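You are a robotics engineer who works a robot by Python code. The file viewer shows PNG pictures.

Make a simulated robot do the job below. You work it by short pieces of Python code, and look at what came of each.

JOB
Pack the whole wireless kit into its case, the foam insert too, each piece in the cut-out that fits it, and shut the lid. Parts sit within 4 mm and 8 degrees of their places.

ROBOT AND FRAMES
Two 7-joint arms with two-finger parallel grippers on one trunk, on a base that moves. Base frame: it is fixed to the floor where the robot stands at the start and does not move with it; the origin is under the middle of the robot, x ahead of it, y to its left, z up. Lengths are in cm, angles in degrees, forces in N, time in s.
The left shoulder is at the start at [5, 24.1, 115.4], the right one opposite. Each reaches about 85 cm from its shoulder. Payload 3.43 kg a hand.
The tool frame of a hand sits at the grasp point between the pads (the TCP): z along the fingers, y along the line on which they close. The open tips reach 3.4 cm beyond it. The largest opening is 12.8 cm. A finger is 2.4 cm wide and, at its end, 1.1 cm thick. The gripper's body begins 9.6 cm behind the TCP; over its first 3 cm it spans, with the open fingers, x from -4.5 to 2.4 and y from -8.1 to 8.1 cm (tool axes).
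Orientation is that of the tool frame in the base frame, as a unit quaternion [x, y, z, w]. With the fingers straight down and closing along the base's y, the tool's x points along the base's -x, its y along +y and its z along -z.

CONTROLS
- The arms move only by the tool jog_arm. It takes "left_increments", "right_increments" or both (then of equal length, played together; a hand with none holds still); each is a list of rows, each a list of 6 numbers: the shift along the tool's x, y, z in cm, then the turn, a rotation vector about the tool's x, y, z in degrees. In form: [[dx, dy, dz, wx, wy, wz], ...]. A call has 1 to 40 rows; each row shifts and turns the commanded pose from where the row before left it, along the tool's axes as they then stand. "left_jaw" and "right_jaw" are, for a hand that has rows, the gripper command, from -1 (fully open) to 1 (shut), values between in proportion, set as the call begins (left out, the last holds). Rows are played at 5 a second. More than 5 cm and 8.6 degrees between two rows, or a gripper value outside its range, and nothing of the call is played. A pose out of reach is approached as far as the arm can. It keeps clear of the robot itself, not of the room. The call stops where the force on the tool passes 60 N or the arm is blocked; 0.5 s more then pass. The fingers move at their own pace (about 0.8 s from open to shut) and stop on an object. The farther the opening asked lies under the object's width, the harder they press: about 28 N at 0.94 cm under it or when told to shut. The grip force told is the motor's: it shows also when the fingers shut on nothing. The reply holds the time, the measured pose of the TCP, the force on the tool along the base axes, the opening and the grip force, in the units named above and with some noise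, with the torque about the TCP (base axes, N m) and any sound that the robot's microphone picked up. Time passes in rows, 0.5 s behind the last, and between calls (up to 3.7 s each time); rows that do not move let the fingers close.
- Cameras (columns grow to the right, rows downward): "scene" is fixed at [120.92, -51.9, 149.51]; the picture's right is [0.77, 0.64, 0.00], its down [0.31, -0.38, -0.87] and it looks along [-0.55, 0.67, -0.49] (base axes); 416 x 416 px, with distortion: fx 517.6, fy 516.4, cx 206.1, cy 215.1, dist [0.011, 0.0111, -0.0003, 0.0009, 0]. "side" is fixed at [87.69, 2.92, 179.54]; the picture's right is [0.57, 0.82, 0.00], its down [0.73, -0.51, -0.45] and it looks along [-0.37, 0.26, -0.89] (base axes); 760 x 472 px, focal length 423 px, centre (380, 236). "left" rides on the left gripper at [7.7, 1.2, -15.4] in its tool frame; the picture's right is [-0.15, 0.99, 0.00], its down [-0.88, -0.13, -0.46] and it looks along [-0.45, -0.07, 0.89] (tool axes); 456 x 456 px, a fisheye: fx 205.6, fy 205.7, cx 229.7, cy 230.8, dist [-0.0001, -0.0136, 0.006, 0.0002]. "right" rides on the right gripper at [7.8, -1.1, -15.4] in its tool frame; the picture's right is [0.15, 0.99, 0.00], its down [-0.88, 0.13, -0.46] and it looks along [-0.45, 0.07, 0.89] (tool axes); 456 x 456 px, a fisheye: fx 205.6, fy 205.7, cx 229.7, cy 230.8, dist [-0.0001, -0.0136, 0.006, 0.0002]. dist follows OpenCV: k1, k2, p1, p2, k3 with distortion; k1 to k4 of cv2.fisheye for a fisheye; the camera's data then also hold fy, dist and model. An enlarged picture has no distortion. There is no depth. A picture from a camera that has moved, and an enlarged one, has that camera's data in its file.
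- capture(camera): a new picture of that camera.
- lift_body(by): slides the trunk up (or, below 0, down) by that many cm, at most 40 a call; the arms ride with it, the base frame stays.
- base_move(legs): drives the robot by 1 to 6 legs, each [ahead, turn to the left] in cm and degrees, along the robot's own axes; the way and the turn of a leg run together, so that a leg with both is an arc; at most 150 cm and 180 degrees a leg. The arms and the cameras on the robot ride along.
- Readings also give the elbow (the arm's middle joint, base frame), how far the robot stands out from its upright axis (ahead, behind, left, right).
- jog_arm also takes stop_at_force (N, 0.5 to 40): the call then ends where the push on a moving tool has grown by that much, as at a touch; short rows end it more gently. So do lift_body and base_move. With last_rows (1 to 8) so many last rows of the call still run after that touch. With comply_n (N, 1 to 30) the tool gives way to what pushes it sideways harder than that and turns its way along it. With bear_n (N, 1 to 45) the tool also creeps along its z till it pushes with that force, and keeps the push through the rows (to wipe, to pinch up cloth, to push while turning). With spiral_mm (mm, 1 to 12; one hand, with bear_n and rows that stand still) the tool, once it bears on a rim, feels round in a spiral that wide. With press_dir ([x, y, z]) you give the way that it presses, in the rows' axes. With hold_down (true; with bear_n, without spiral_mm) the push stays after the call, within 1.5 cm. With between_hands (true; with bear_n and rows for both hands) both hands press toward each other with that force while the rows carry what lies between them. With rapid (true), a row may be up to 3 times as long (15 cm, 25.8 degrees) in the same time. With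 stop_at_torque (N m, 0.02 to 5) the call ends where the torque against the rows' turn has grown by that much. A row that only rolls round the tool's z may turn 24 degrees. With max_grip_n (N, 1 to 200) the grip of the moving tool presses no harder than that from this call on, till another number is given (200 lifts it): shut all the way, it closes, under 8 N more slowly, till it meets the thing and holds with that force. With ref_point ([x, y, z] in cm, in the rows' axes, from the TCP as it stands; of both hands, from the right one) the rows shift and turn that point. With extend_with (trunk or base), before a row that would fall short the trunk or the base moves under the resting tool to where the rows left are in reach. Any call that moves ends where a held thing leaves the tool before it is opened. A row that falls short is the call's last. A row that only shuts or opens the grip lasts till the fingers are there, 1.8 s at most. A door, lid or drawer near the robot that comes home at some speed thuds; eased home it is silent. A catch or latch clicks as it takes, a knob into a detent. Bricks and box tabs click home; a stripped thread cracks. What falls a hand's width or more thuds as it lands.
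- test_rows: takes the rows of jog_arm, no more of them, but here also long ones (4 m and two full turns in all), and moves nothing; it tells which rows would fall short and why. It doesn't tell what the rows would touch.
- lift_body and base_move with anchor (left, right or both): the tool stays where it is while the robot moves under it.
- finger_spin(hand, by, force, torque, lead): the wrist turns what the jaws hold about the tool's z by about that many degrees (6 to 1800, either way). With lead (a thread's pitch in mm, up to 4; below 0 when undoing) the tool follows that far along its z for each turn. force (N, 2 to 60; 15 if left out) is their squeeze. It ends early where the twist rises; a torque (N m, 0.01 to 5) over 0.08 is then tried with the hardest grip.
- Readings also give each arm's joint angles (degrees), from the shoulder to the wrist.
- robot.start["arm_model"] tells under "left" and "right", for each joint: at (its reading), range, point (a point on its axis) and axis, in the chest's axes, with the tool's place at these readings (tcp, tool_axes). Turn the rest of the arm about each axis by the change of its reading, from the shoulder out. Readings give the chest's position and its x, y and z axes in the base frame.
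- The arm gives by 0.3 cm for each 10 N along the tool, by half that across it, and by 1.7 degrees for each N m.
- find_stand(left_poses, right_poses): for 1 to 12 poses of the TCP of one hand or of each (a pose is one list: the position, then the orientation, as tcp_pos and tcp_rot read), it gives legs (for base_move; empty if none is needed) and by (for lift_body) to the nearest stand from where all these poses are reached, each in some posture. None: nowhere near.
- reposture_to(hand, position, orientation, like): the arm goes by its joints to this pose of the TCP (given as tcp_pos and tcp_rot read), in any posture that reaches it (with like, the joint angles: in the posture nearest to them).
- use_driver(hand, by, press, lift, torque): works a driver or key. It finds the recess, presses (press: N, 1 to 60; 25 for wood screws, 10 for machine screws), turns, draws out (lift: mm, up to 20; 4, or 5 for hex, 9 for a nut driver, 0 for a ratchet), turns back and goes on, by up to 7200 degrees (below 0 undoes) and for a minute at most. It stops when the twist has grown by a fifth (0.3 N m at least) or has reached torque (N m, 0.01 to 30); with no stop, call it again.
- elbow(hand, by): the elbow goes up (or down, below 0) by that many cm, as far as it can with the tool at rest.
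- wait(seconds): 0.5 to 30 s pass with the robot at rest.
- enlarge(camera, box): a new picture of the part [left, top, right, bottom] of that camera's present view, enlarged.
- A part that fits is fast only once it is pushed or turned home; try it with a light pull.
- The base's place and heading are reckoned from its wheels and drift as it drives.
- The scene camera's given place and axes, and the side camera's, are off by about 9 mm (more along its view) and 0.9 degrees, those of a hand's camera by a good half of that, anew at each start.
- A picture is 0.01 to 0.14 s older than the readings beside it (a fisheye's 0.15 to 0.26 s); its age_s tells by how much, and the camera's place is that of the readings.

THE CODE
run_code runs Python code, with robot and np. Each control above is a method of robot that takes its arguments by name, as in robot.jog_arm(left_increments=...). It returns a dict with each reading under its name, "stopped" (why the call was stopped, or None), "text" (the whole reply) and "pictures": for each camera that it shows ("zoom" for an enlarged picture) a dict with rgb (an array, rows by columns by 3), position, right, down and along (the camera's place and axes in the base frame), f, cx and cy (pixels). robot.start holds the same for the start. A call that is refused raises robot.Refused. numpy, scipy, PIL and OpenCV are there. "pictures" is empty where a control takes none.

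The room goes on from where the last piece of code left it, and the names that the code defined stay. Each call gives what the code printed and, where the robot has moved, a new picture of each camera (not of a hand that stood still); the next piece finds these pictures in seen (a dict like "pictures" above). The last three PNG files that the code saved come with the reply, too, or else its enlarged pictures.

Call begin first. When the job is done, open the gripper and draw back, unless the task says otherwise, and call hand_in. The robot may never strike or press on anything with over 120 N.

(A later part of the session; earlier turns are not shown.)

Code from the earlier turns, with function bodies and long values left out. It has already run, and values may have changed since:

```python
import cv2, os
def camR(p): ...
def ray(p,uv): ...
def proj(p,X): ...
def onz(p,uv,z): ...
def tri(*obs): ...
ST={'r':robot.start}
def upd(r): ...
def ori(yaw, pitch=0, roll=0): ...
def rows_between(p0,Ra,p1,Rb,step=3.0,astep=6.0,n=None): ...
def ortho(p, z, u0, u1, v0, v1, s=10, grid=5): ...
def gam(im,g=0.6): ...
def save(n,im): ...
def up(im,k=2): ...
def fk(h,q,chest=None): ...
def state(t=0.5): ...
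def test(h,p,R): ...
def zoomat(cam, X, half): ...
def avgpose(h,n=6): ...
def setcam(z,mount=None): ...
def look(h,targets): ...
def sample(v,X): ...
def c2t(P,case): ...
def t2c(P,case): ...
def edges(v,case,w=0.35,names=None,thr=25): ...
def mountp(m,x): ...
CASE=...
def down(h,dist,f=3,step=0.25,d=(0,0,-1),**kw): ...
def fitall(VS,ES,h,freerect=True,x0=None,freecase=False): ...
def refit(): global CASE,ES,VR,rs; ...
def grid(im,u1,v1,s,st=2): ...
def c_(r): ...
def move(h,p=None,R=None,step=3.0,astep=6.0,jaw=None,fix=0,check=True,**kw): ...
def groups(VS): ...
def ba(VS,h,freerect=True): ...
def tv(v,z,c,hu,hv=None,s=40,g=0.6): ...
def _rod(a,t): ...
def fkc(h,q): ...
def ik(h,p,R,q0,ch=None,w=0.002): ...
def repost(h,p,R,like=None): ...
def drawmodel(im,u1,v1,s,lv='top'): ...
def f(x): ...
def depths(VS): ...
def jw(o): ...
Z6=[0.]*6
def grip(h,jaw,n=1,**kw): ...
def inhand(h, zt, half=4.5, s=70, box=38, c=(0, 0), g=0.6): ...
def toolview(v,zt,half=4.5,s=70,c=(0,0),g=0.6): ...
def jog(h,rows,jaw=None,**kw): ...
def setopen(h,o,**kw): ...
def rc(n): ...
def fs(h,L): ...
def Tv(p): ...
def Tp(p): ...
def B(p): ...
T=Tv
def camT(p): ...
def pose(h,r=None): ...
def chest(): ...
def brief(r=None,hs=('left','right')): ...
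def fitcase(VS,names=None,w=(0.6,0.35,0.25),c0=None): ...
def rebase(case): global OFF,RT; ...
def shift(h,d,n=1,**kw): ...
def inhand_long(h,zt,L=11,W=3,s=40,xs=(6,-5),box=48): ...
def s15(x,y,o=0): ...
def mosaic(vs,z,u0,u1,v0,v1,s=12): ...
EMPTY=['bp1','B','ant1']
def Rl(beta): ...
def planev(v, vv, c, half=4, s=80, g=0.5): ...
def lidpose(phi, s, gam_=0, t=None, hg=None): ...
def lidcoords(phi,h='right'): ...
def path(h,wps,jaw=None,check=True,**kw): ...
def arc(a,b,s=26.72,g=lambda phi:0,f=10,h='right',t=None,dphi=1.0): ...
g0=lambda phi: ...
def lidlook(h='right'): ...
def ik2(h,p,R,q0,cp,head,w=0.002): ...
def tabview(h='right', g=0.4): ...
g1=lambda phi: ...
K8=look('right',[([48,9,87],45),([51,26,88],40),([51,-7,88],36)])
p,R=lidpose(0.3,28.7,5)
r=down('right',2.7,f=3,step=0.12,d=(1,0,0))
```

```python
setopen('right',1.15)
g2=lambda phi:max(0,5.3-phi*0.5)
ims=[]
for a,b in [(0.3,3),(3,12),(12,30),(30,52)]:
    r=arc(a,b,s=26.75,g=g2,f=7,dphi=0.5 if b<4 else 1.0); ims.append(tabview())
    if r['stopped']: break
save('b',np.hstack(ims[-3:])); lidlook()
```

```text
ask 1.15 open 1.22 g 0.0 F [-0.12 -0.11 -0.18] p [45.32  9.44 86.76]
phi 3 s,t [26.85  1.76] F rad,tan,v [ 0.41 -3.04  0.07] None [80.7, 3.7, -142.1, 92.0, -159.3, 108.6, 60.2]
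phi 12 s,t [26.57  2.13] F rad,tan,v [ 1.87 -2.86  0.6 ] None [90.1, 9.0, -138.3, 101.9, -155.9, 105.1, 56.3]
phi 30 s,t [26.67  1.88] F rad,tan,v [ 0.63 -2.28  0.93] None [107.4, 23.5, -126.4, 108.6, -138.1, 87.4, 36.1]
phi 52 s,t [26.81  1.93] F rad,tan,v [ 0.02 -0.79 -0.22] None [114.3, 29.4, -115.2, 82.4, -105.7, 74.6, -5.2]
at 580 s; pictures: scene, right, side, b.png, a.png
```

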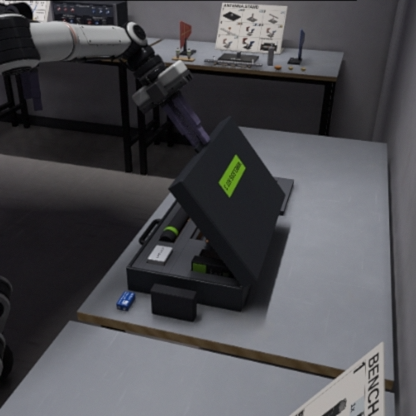

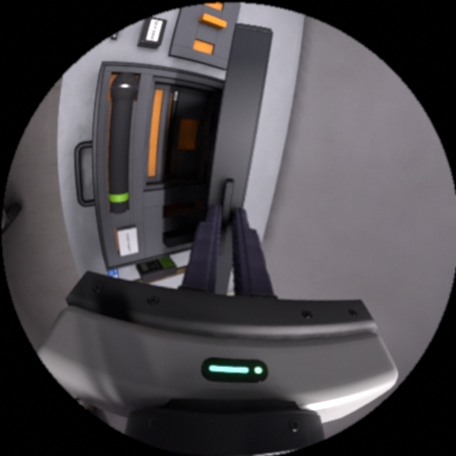

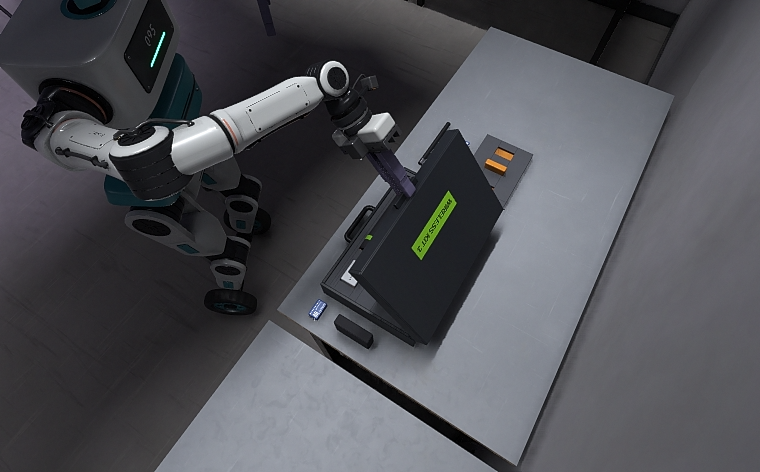

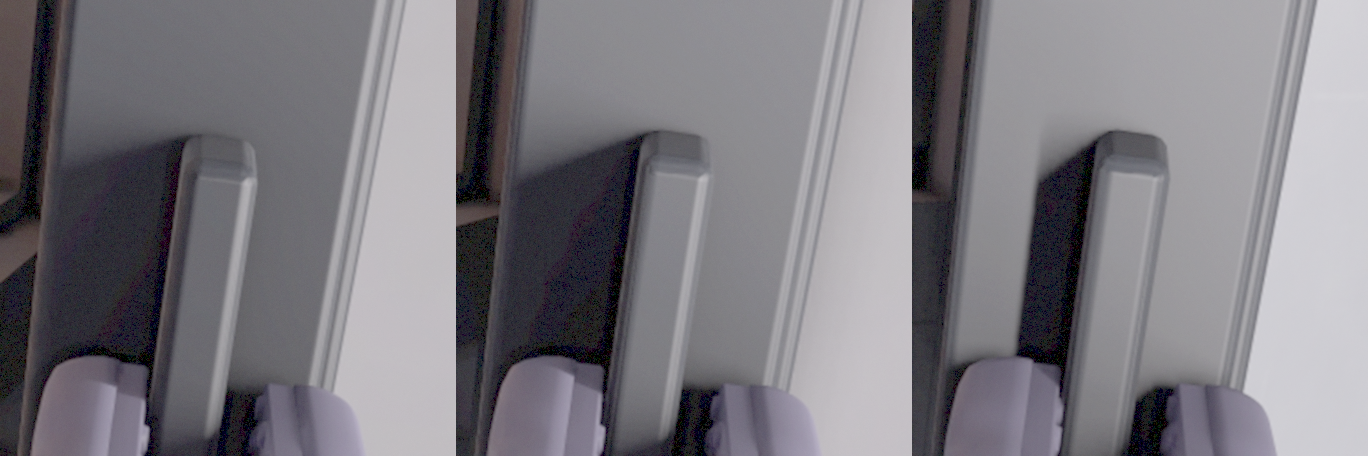

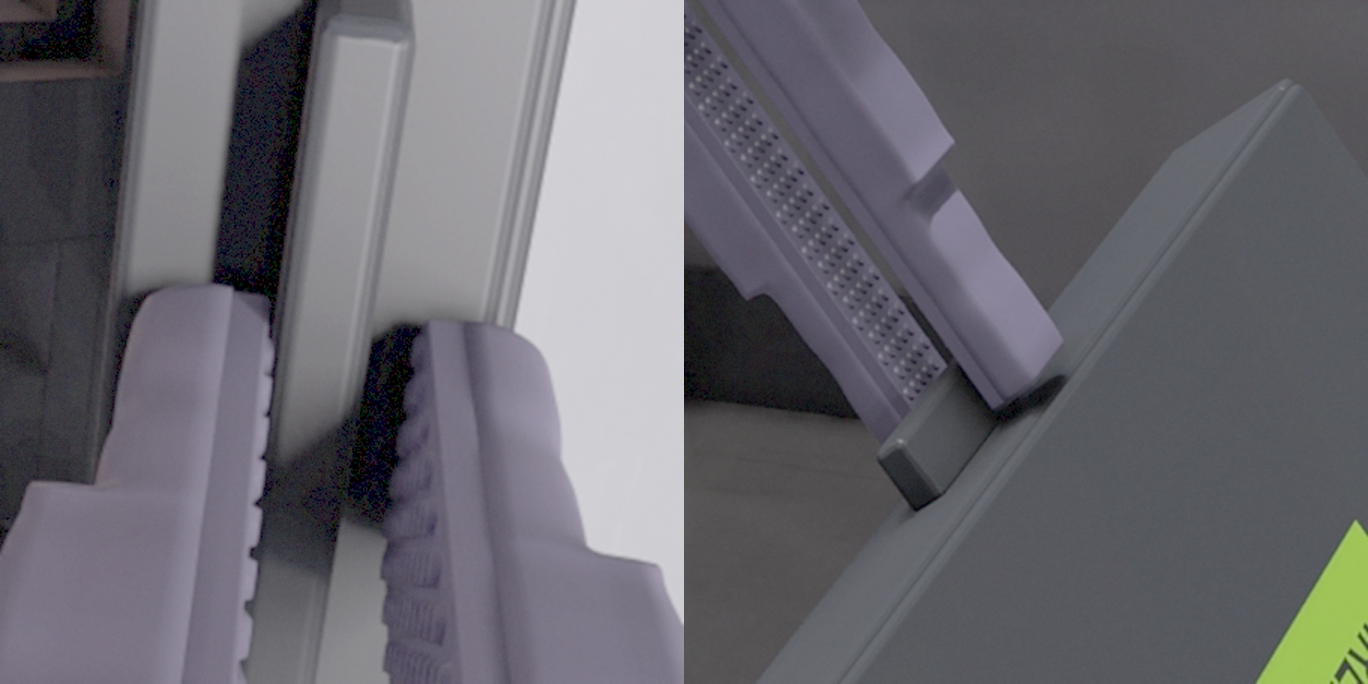

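```python
ims=[]
r=arc(52,53,s=26.82)
for d in (8,8):
    r=upd(robot.base_move(legs=[[d,0]],anchor='right')); print(r['stopped'],np.array(lidcoords(53)),T(r['right_wrist_force']))
ims.append(tabview())
r=arc(53,70,s=26.82,f=7)
for d in (8,8.7):
    r=upd(robot.base_move(legs=[[d,0]],anchor='right')); print(r['stopped'],np.array(lidcoords(70)),T(r['right_wrist_force']))
ims.append(tabview()); brief(hs='right')
r=arc(70,88,s=26.76,f=7); ims.append(tabview())
save('b',np.hstack(ims[-3:])); lidlook()
```

```text
phi 53 s,t [26.97  2.05] F rad,tan,v [-0.25 -0.78 -0.22] None [114.1, 29.2, -114.6, 80.2, -104.1, 74.6, -7.5]
None [26.82  2.01] [-0.39  0.61 -0.4 ]
None [26.87  1.99] [-1.4   1.05 -0.3 ]
phi 70 s,t [26.86  1.89] F rad,tan,v [ 0.13 -0.33  0.24] None [120.9, 42.2, -109.4, 87.6, -86.9, 86.9, -18.2]
None [26.84  1.82] [0.2  0.46 0.1 ]
None [26.82  1.84] [-0.55  0.24 -0.2 ]
right p [ 66.89   9.53 113.33] z [ 0.35  0.   -0.94] y [0.94 0.   0.35] F [ 0.18 -0.08 -0.4 ] open 1.21 g 0.0 q [131.4, 61.7, -106.2, 125.7, -83.0, 96.2, 0.2] elb [ 58.59 -20.47 131.58]
t 595.5 stopped None chest [ 17.64  14.37 121.1 ] head 30.11
phi 88 s,t [26.89  1.97] F rad,tan,v [-0.18  0.3   0.16] None [122.9, 53.8, -105.8, 88.1, -73.3, 100.8, -27.1]
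at 601 s; pictures: scene, right, left, side, b.png, a.png
```

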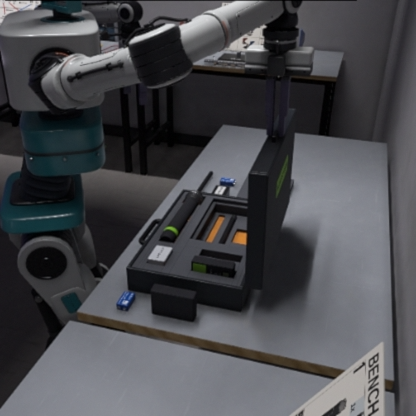

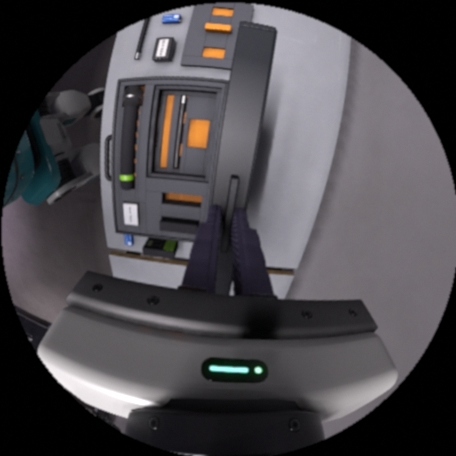

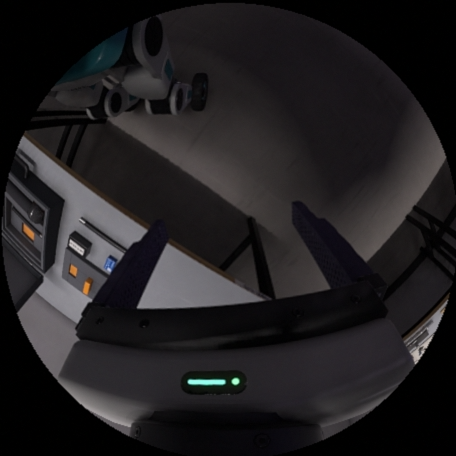

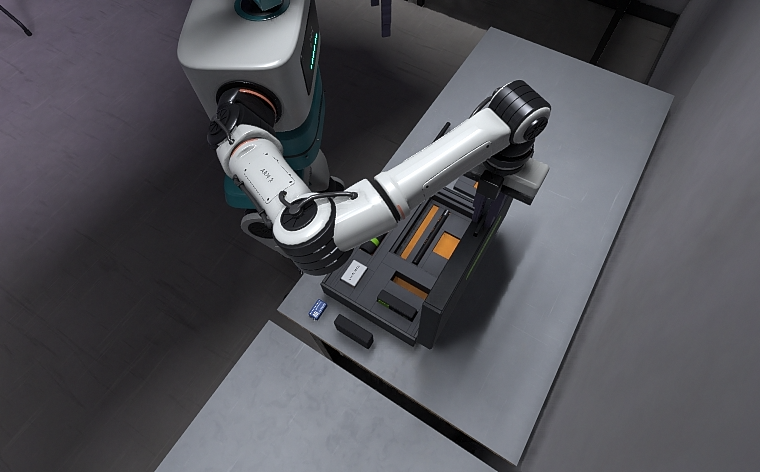

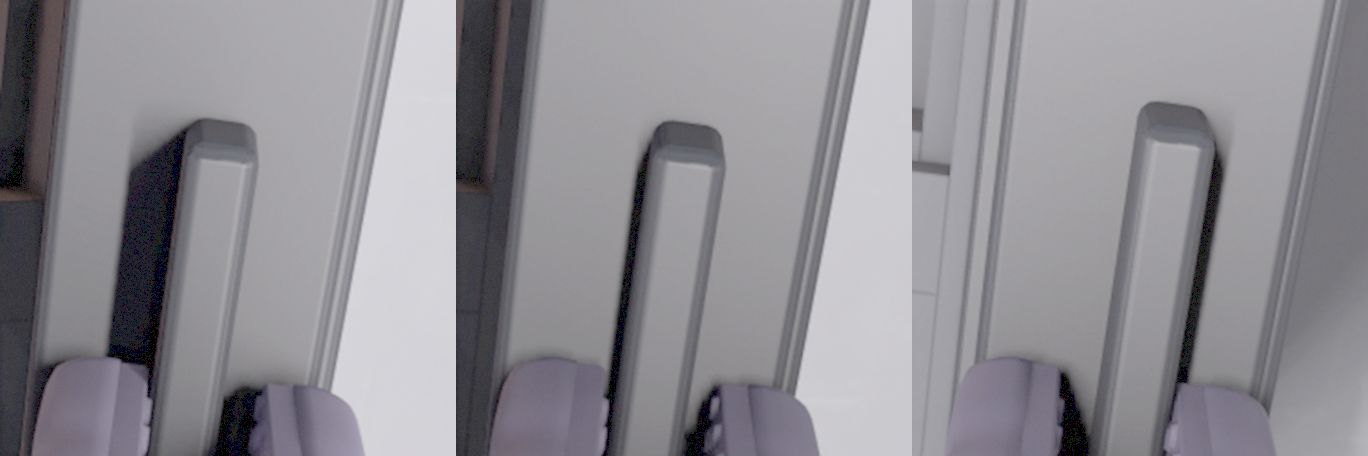

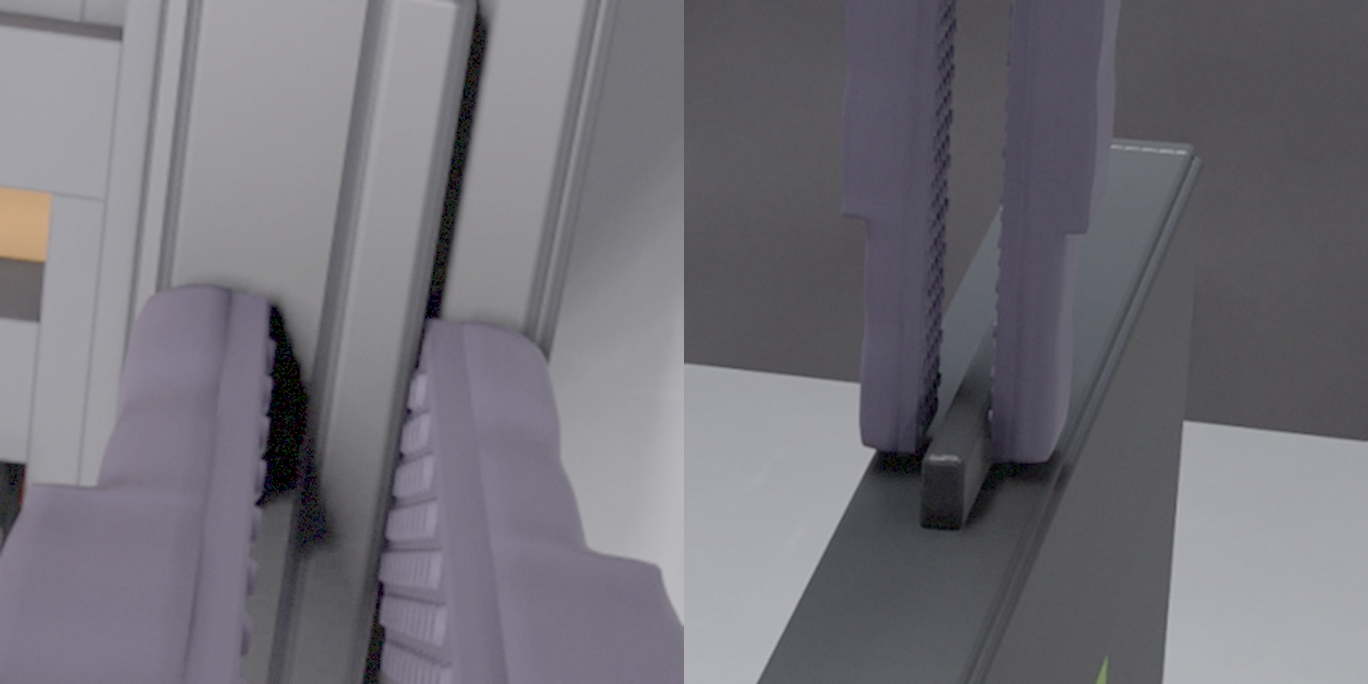

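```python
for a,b in [(88,100),(100,103.5)]:
    r=arc(a,b,s=26.74,g=g0,f=4,dphi=0.8)
    if r['stopped']: break
setopen('right',1.8); setopen('right',2.6); lidlook()
move('right',pose('right')[0]+[0.3,0,2.5],Rl(-3),step=1); move('right',[83,9,118],Rl(3),step=1.5); move('right',[68,6,117],Rl(5),step=2); move('right',[64,4,102],ori(-90),jaw=-1)
vs=look('right',[([67,0,84],40),([65,16,80],50)]); case=fitcase(vs,EMPTY); rebase(case)
vs=look('right',[([66,9,82],50),([66,22,82],50)]); case=fitcase(vs,EMPTY)
save('b',np.vstack([grid(drawmodel(gam(mosaic(vs,z,57,75,3,29,s=40),0.6),75,29,40,l),75,29,40,1) for z,l in ((83.9,'top'),)]))
```

```text
phi 100 s,t [26.66  2.01] F rad,tan,v [ 0.05  0.97 -0.28] None [115.9, 44.0, -106.0, 62.0, -71.4, 104.2, -42.6]
phi 103.5 s,t [26.75  1.75] F rad,tan,v [ 0.06  1.24 -0.49] None [113.6, 40.3, -105.9, 52.2, -70.8, 105.9, -48.2]
ask 1.8 open 1.84 g 0.1 F [-0.05  0.   -0.16] p [ 83.84   9.33 113.3 ]
ask 2.6 open 2.62 g 0.1 F [-0.01 -0.13  0.07] p [ 83.84   9.33 113.3 ]
case delta [0.09 0.14 0.23] n 128 66 mad 0.008
case delta [0.02 0.05 0.07] n 176 46 mad 0.012
at 616 s; pictures: scene, right, side, a.png, b.png
```

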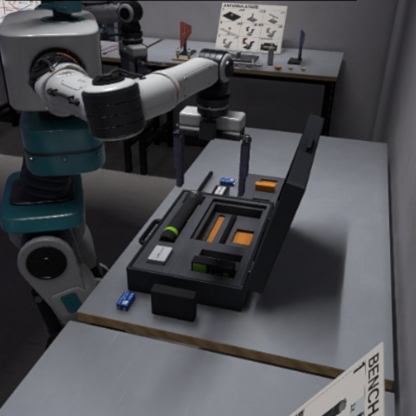

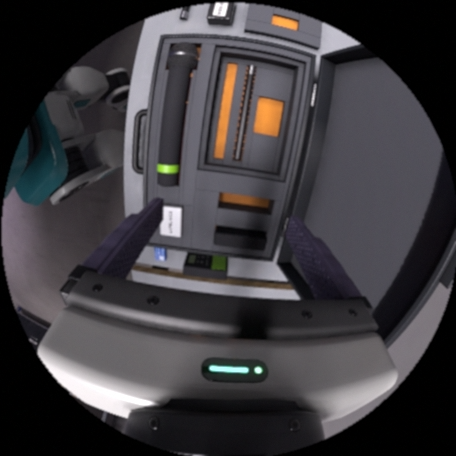

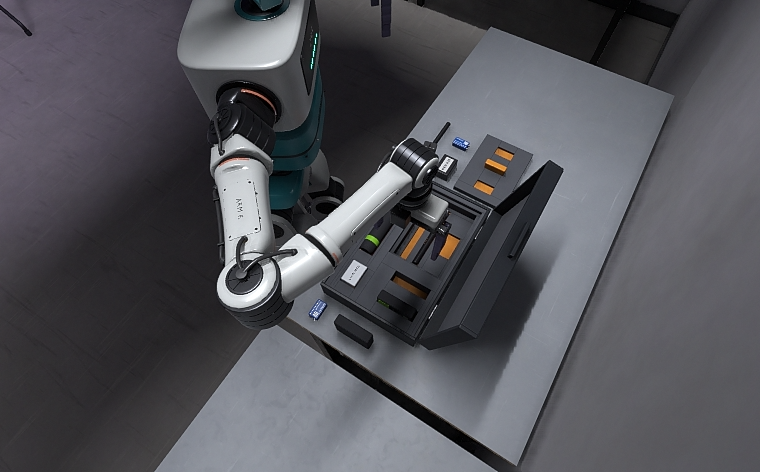

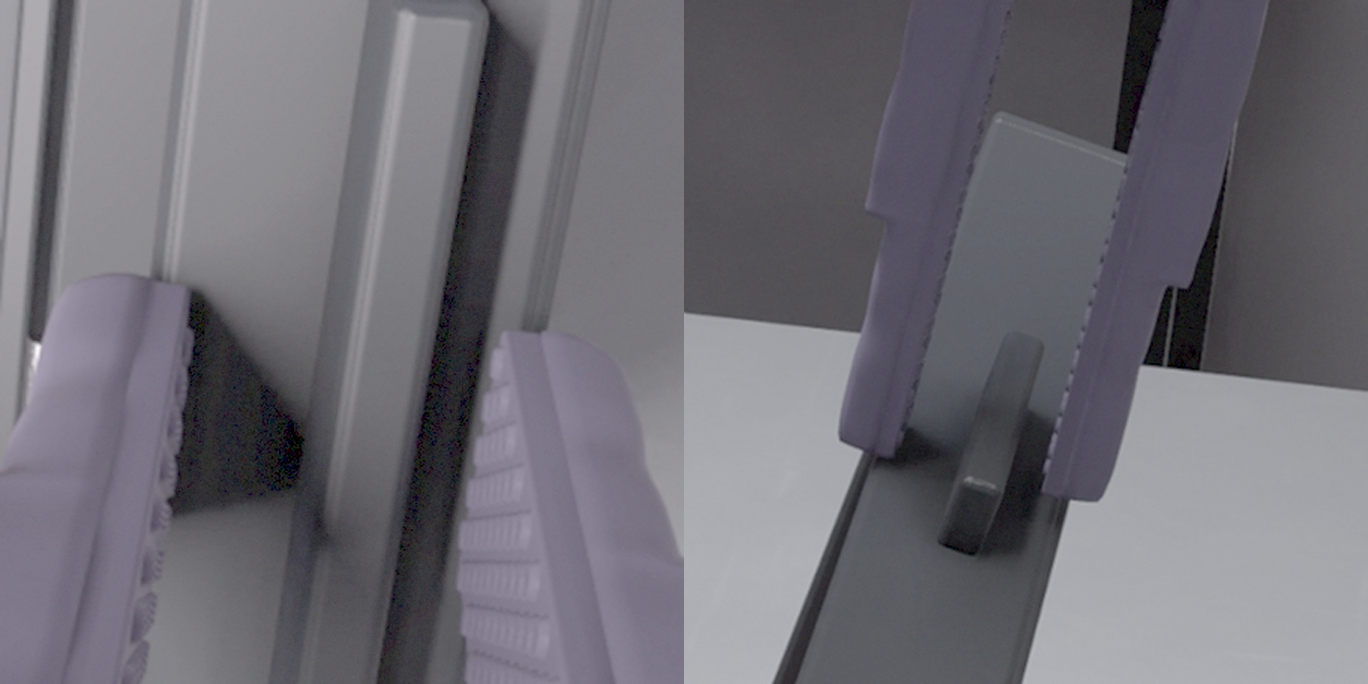

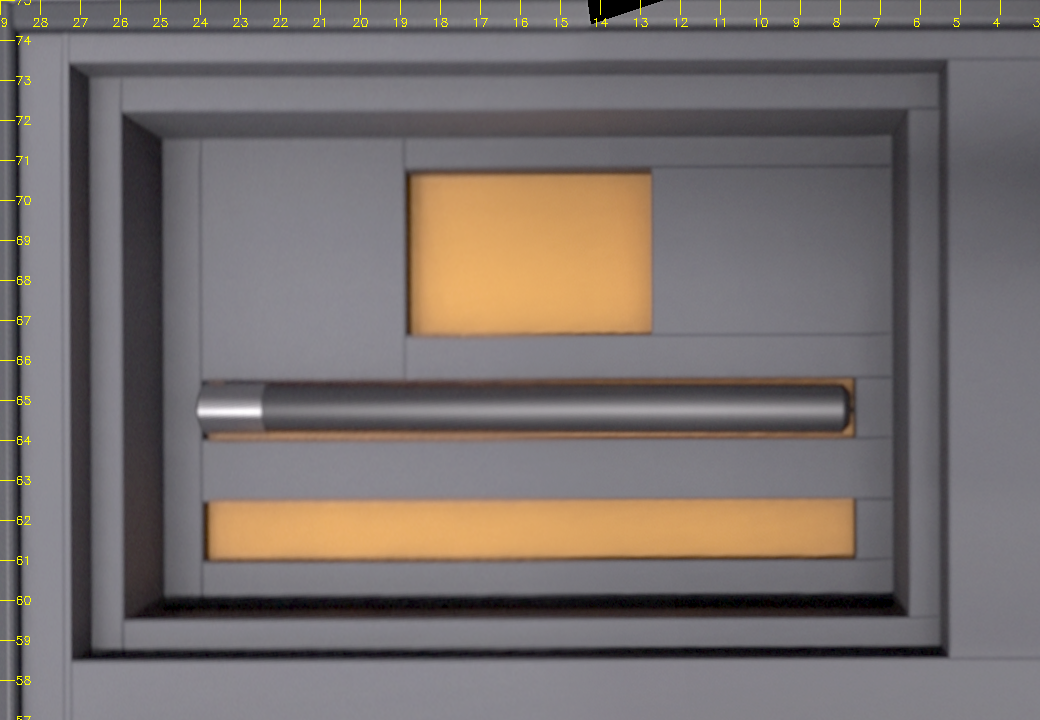

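```python
move('right',[56,26,99],ori(-90),jaw=jw(6)); move('right',[51,43,93],ori(-90)); brief(hs='right')
K2=look('right',[([50.6,50,78.6],42),([50.6,40,78.6],42)])
save('a',grid(gam(mosaic(K2,78.66,47,55,34,56,s=55),0.6),55,56,55,1))
```

```text
right p [50.97 42.86 93.09] z [ 0.01  0.   -1.  ] y [1.   0.   0.01] F [0.2  0.46 0.  ] open 6.07 g 0.0 q [97.8, -4.3, -108.0, 77.8, -78.3, 73.8, 19.0] elb [ 58.15  14.8  124.56]
t 619.5 stopped None chest [ 17.64  14.38 121.03] head 29.88
at 620 s; pictures: scene, right, side, a.png
```

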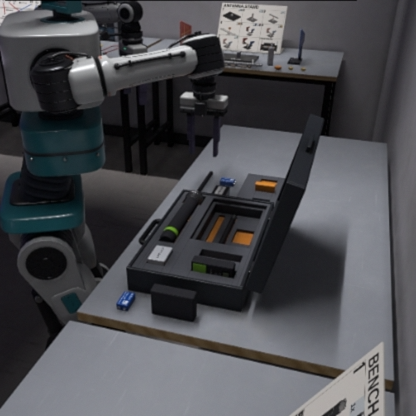

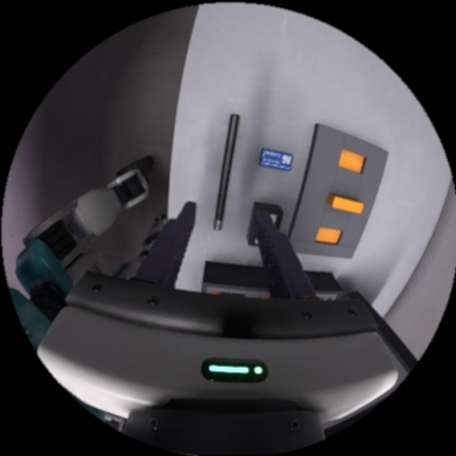

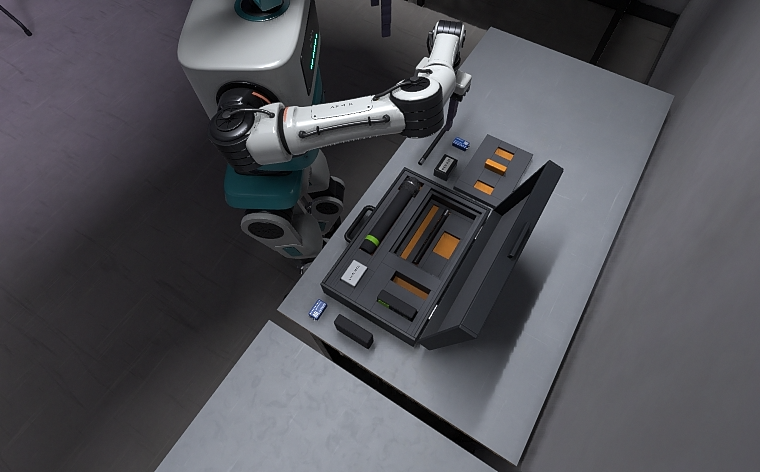

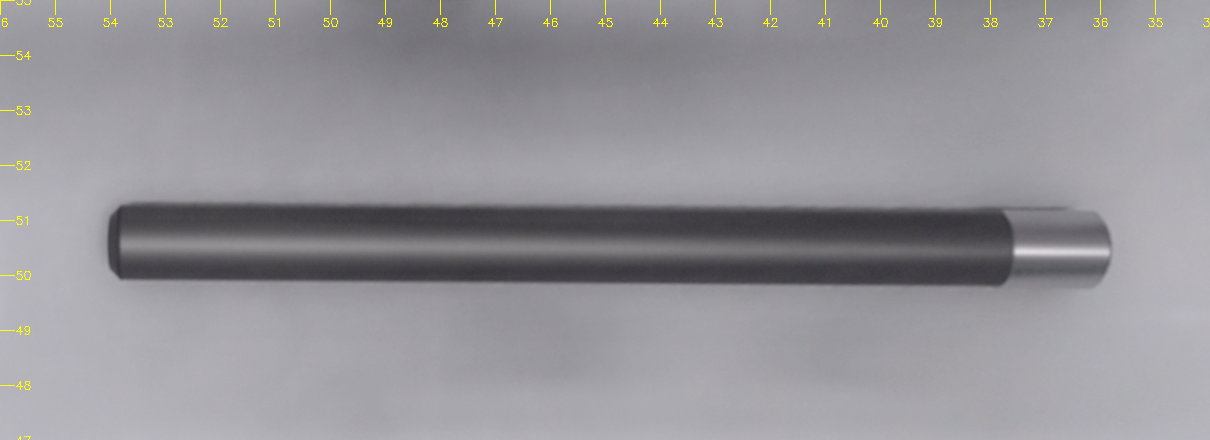

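```python
Ra=ori(-90.4)
move('right',[50.55,45.08,85],Ra,jaw=jw(3.0),step=2); move('right',[50.55,45.08,82.3],Ra,step=1,fix=1,stop_at_force=5)
r=down('right',1.4,f=3,step=0.15); print(pose('right')[0]); shift('right',[0,0,0.14])
for o in (2.0,1.4,0.9): setopen('right',o)
move('right',pose('right')[0]+[0,0,2],step=0.7); move('right',[52,43,95],step=2)
im,vs=inhand_long('right',2.9); save('b',im)
c=rc('ant1'); print(c); Rq=ori(-90+CASE[2])
move('right',[c[0]+0.3,c[1],94],Rq,step=2); move('right',[c[0]+0.3,c[1],86.6],Rq,step=1,fix=1,stop_at_force=4); brief(hs='right')
vs=look('right',[([c[0],c[1]+8,80],42),([c[0],c[1]+1,80],42),([c[0],c[1]-6,80],42)]); case=fitcase(vs,['ant1','B'])
za=pose('right')[0][2]-2.93
save('a',np.vstack([grid(drawmodel(gam(mosaic(vs,z,58,68,5,28,s=50),0.55),68,28,50,'floor'),68,28,50,1) for z in (79.9,za)]))
```

```text
[50.44 45.05 81.33]
ask 2.0 open 1.98 g 0.1 F [0.29 0.18 0.14] p [50.53 45.09 81.54]
ask 1.4 open 1.4 g 0.2 F [ 0.07 -0.07 -0.04] p [50.53 45.09 81.54]
ask 0.9 open 1.32 g 12.5 F [-0.13 -0.07  0.01] p [50.53 45.09 81.54]
[61.6  16.22]
right p [61.87 16.25 86.63] z [ 0.  0. -1.] y [1. 0. 0.] F [0.44 0.24 1.3 ] open 1.32 g 12.1 q [99.7, 44.7, -123.1, 115.1, -95.0, 63.3, 9.3] elb [ 64.49 -10.83 123.75]
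t 639.9 stopped None chest [ 17.57  14.36 120.93] head 29.88
case delta [-0.08  0.02 -0.51] n 40 2 mad 0.013
at 640 s; pictures: scene, right, side, b.png, a.png
```

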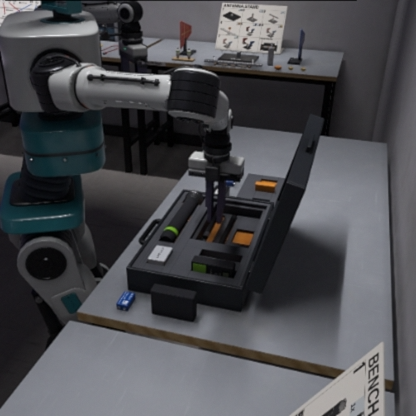

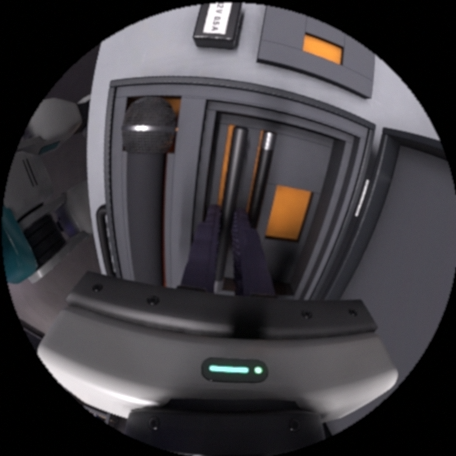

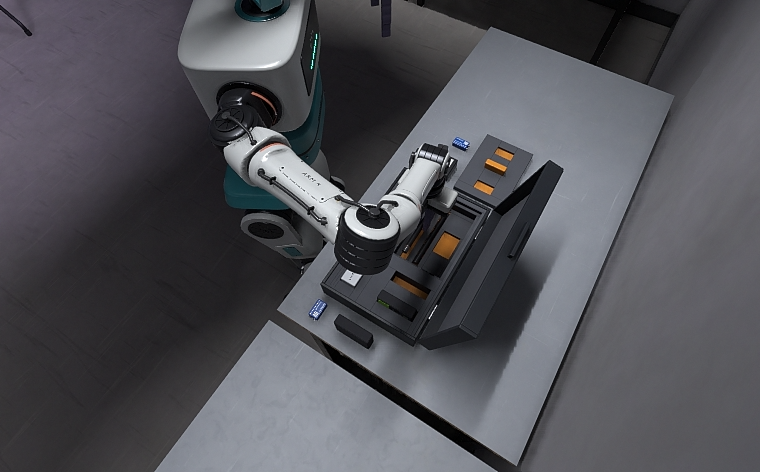

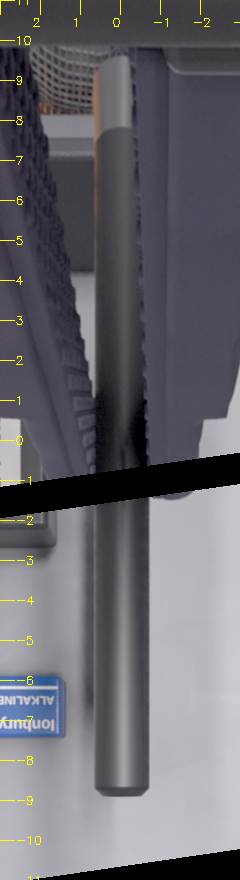

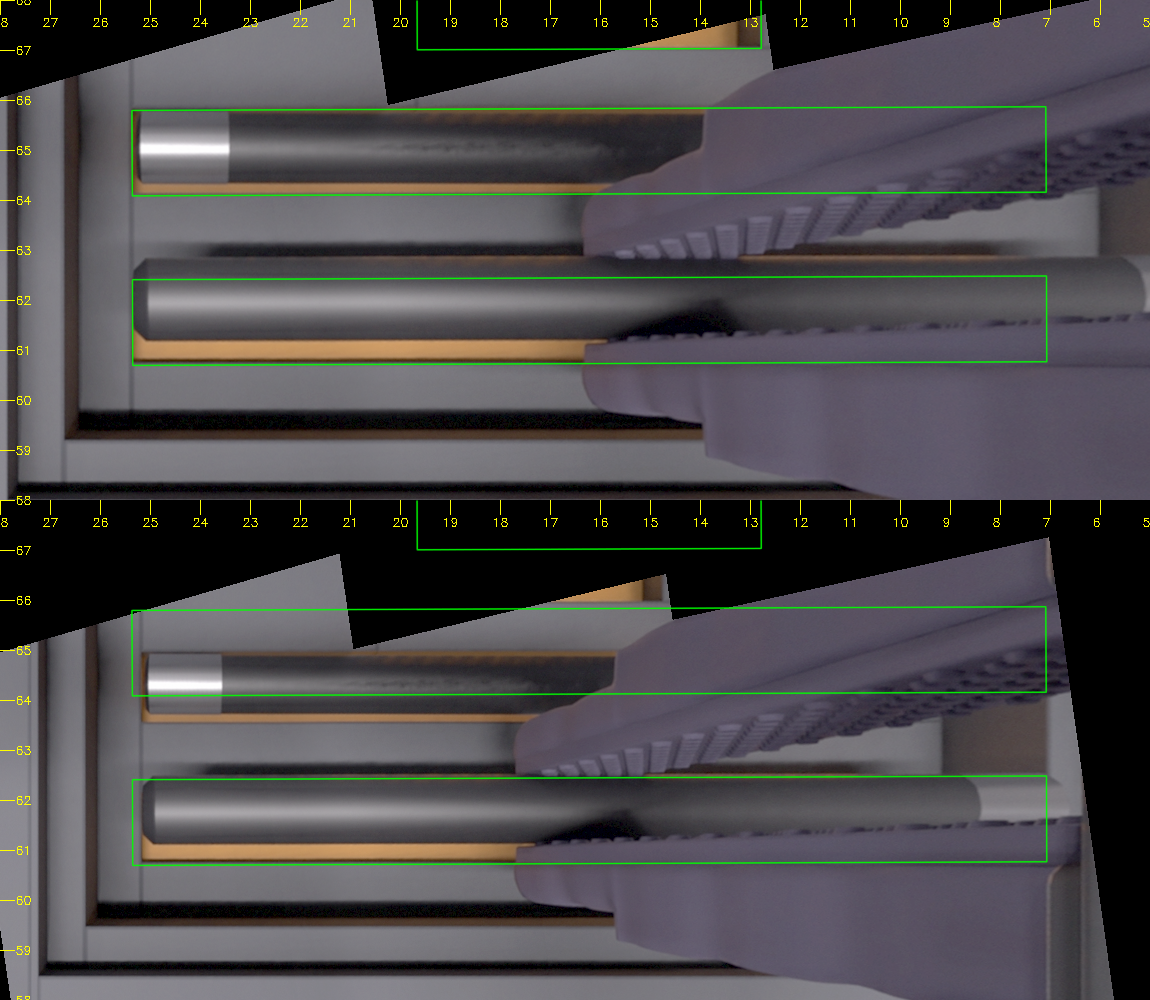

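```python
r=down('right',1.9,f=3,step=0.2); print(pose('right')[0],r['stopped'])
shift('right',[-0.16,0,0]); print(pose('right')[0],T(ST['r']['right_wrist_force']))
r=down('right',1.9,f=3,step=0.12); brief(hs='right')
v=look('right',[([c[0],c[1]+5,80],46)])[0]
if pose('right')[0][2]<83.55:
    shift('right',[0,0,0.08])
    P,R=pose('right'); r=jog('right',[[float(x) for x in R.inv().apply([0.1,0,0])]+[0,0,0],Z6,Z6,Z6],jw(1.66)); brief(hs='right')
    move('right',pose('right')[0]+[0,0,1.6],step=0.4,stop_at_force=6); move('right',pose('right')[0]+[0.2,0,7],step=1.5)
    move('right',[64,8,96],jaw=-1)
vs=look('right',[([c[0],c[1]+5,80],42),([c[0],c[1]-5,80],42)])
save('a',np.vstack([grid(drawmodel(gam(mosaic(V,z,58,68,5,28,s=50),0.55),68,28,50,'floor'),68,28,50,1) for V,z in (([v],79.9),(vs,80.15))]))
```

```text
[61.83 16.17 84.87] None
[61.67 16.27 84.69] [ 0.05  0.85 -0.2 ]
right p [61.52 16.26 83.39] z [ 0.  0. -1.] y [1. 0. 0.] F [ 0.4  -0.83  0.8 ] open 1.32 g 11.8 q [95.7, 42.8, -125.1, 112.8, -98.8, 59.7, 10.8] elb [ 64.77  -9.14 122.17]
t 646.6 stopped stopped in row 13 (right hand): the force on the tool changed by as much as was asked; the commanded pose now lies on the row's line, as far along as the tool got chest [ 17.66  14.51 121.25] head 29.88
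right p [61.57 16.35 83.61] z [ 0.  0. -1.] y [1. 0. 0.] F [ 1.18 -0.3   0.5 ] open 1.71 g 0.1 q [95.8, 42.9, -125.0, 112.7, -98.6, 59.8, 10.4] elb [ 64.23  -9.58 122.35]
t 648.5 stopped None chest [ 17.67  14.51 121.25] head 29.88
at 653 s; pictures: scene, right, side, a.png
```

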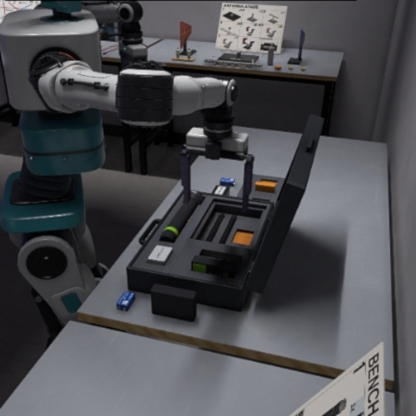

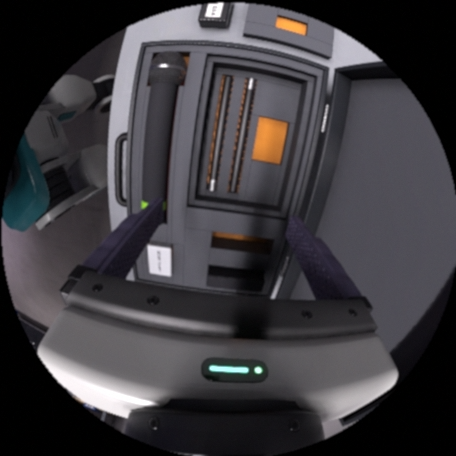

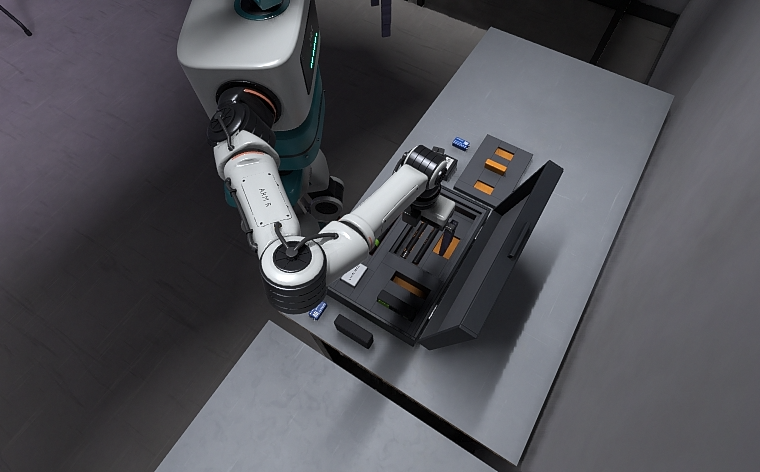

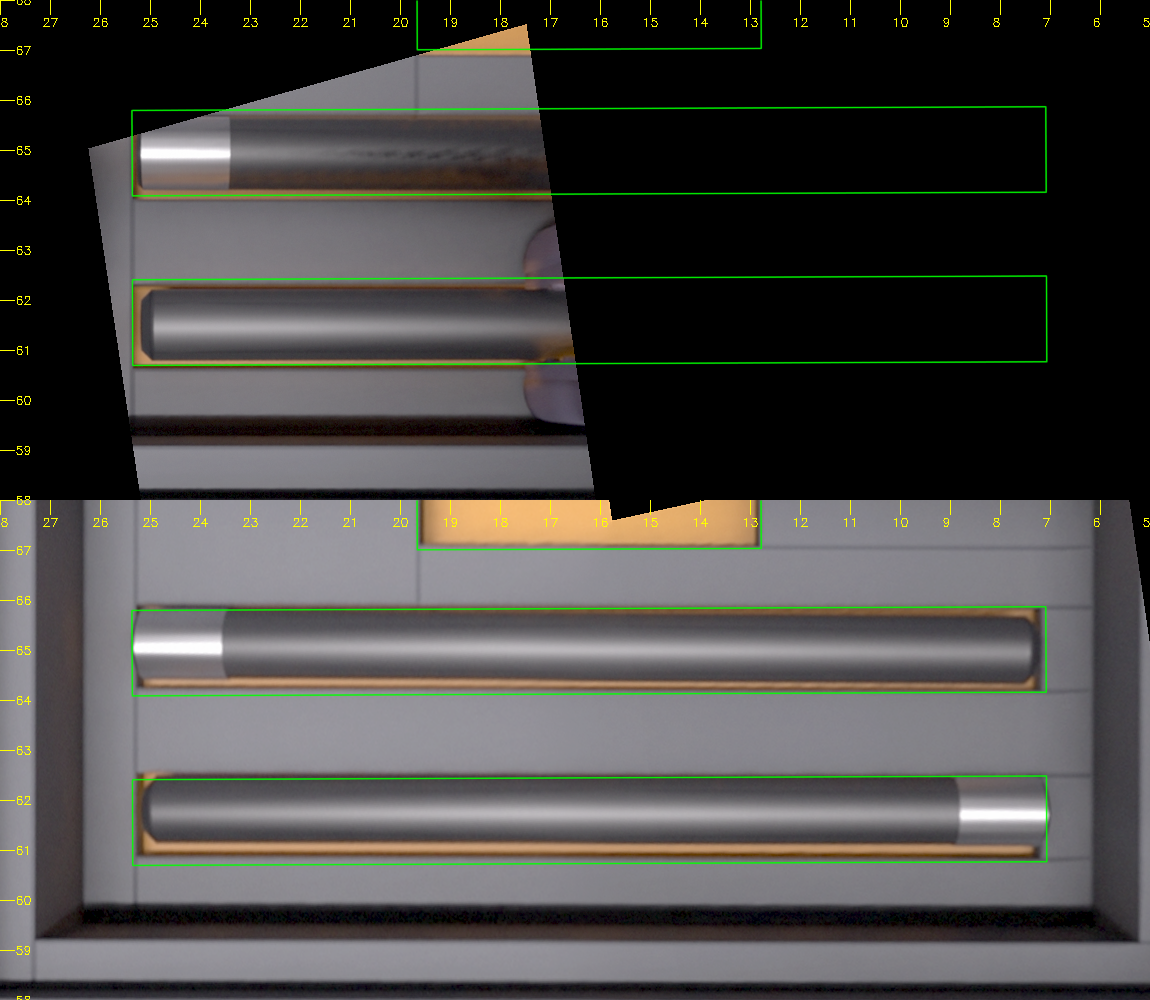

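```python
move('right',[62,16,96],ori(-10)); 
V=look('right',[([63,7.5,80],24),([63,25,80],24)])
move('right',[58,37,94],ori(0),jaw=jw(8.6)); brief(hs='right')
zc=zoomat('scene',[64,16,82],36)
save('b',np.hstack([gam(v['rgb'],0.55) for v in V]+[cv2.resize(gam(zc['rgb']),(456,456))]))
K4=look('right',[([57.5,38,81],36)])
save('a',tv(K4[0],81.05,(57.5,38),5,s=70))
```

```text
right p [57.86 37.21 93.95] z [ 0. -0. -1.] y [-0.  1. -0.] F [ 0.04 -0.89  0.8 ] open 8.6 g 0.0 q [99.3, 9.2, -108.7, 84.6, -78.8, 74.4, -78.0] elb [ 61.93   8.51 125.51]
t 659.0 stopped None chest [ 17.6   14.34 121.03] head 29.88
at 659 s; pictures: scene, right, side, b.png, a.png
```

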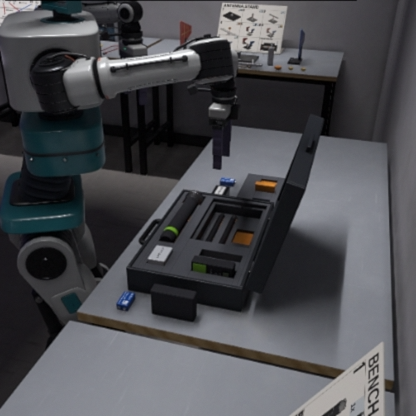

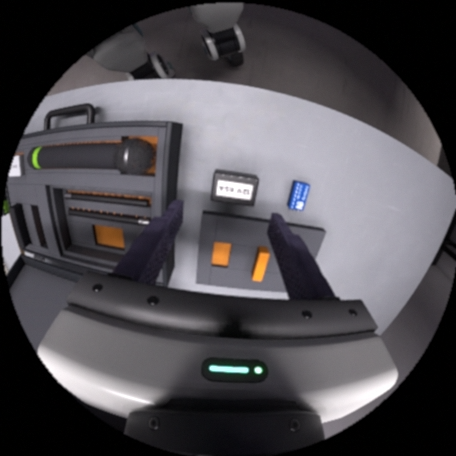

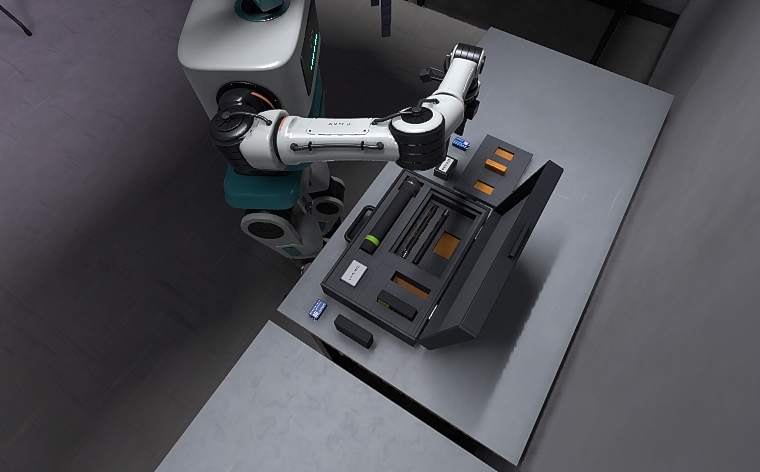

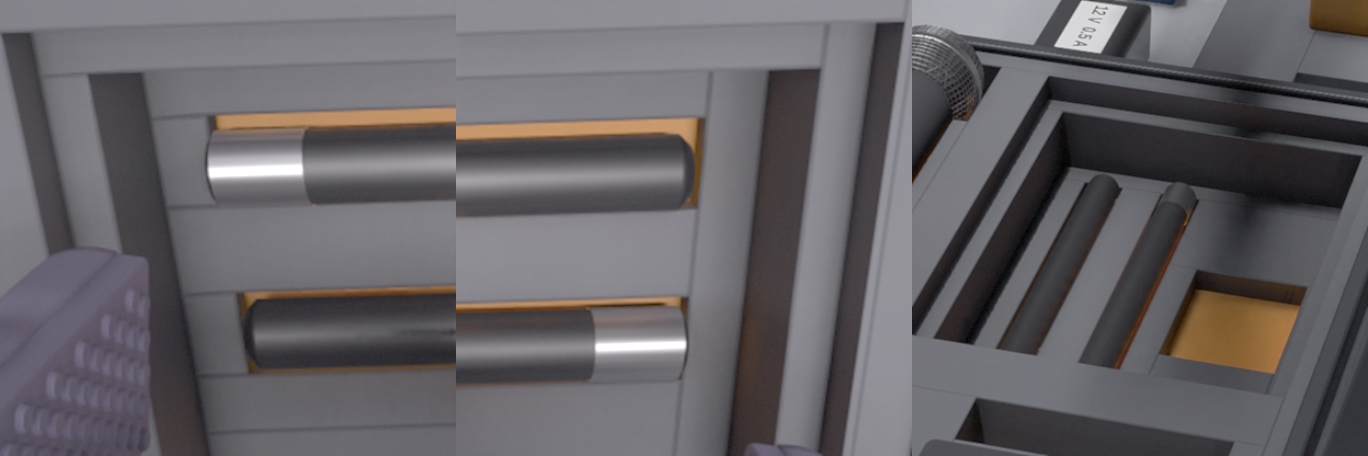

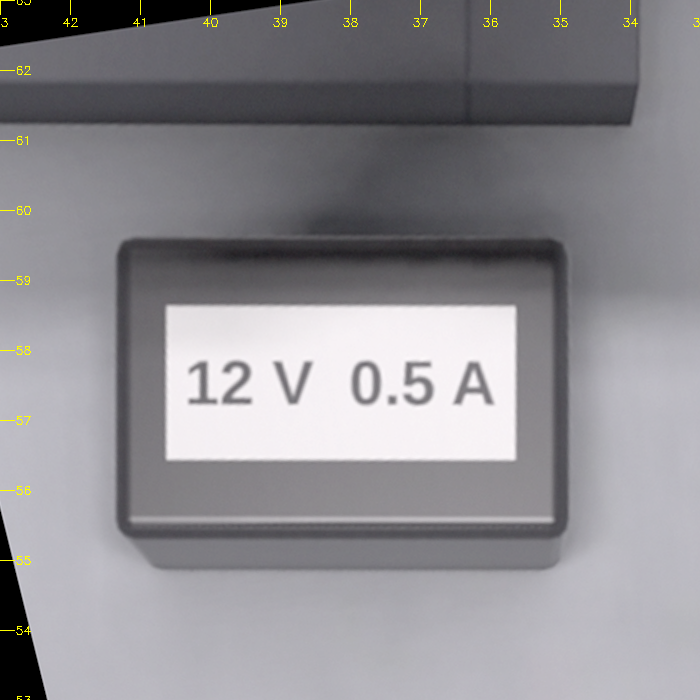

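```python
Rp=ori(0)
move('right',[57.53,38.14,87],Rp,jaw=jw(8.2),step=2); move('right',[57.53,38.14,82.6],Rp,step=1,fix=1,stop_at_force=5); zg=pose('right')[0][2]; print(pose('right')[0])
for o in (7.4,6.9,6.5,6.05): setopen('right',o)
move('right',pose('right')[0]+[0,0,2],step=0.6); move('right',[58,38,96],step=2)
im,v=inhand('right',zg-81.05,5,box=50); save('b',im)
c=rc('B'); print(c); Rq=ori(CASE[2])
move('right',[66,20,96],Rq,step=2); move('right',[c[0],c[1],91],Rq,step=1.5); move('right',[c[0]-0.1,c[1],86.4],Rq,step=1,fix=1,stop_at_force=4); brief(hs='right')
vs=look('right',[([c[0]-2,c[1],80],50)])
zb=pose('right')[0][2]-(zg-78)
save('a',np.hstack([grid(drawmodel(gam(mosaic(vs,z,63,73,11,21,s=66),0.5),73,21,66,'floor'),73,21,66,1) for z in (79.9,zb)]))
```

```text
[57.51 38.18 82.6 ]
ask 7.4 open 7.41 g 0.1 F [-0.23 -0.01  0.05] p [57.5  38.19 82.61]
ask 6.9 open 6.93 g 0.1 F [0.02 0.09 0.19] p [57.51 38.19 82.61]
ask 6.5 open 6.62 g 3.5 F [ 0.21 -0.28  0.21] p [57.48 38.12 82.6 ]
ask 6.05 open 6.56 g 16.0 F [-0.15 -0.01  0.  ] p [57.48 38.12 82.6 ]
[69.37 16.23]
right p [69.27 16.27 86.4 ] z [ 0.  0. -1.] y [-0.  1.  0.] F [ 0.37 -0.16 -0.8 ] open 6.56 g 15.0 q [96.5, 45.2, -119.2, 100.2, -89.7, 65.0, -96.5] elb [ 64.45 -10.85 122.43]
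t 677.9 stopped None chest [ 17.67  14.36 120.98] head 29.88
at 678 s; pictures: scene, right, side, b.png, a.png
```

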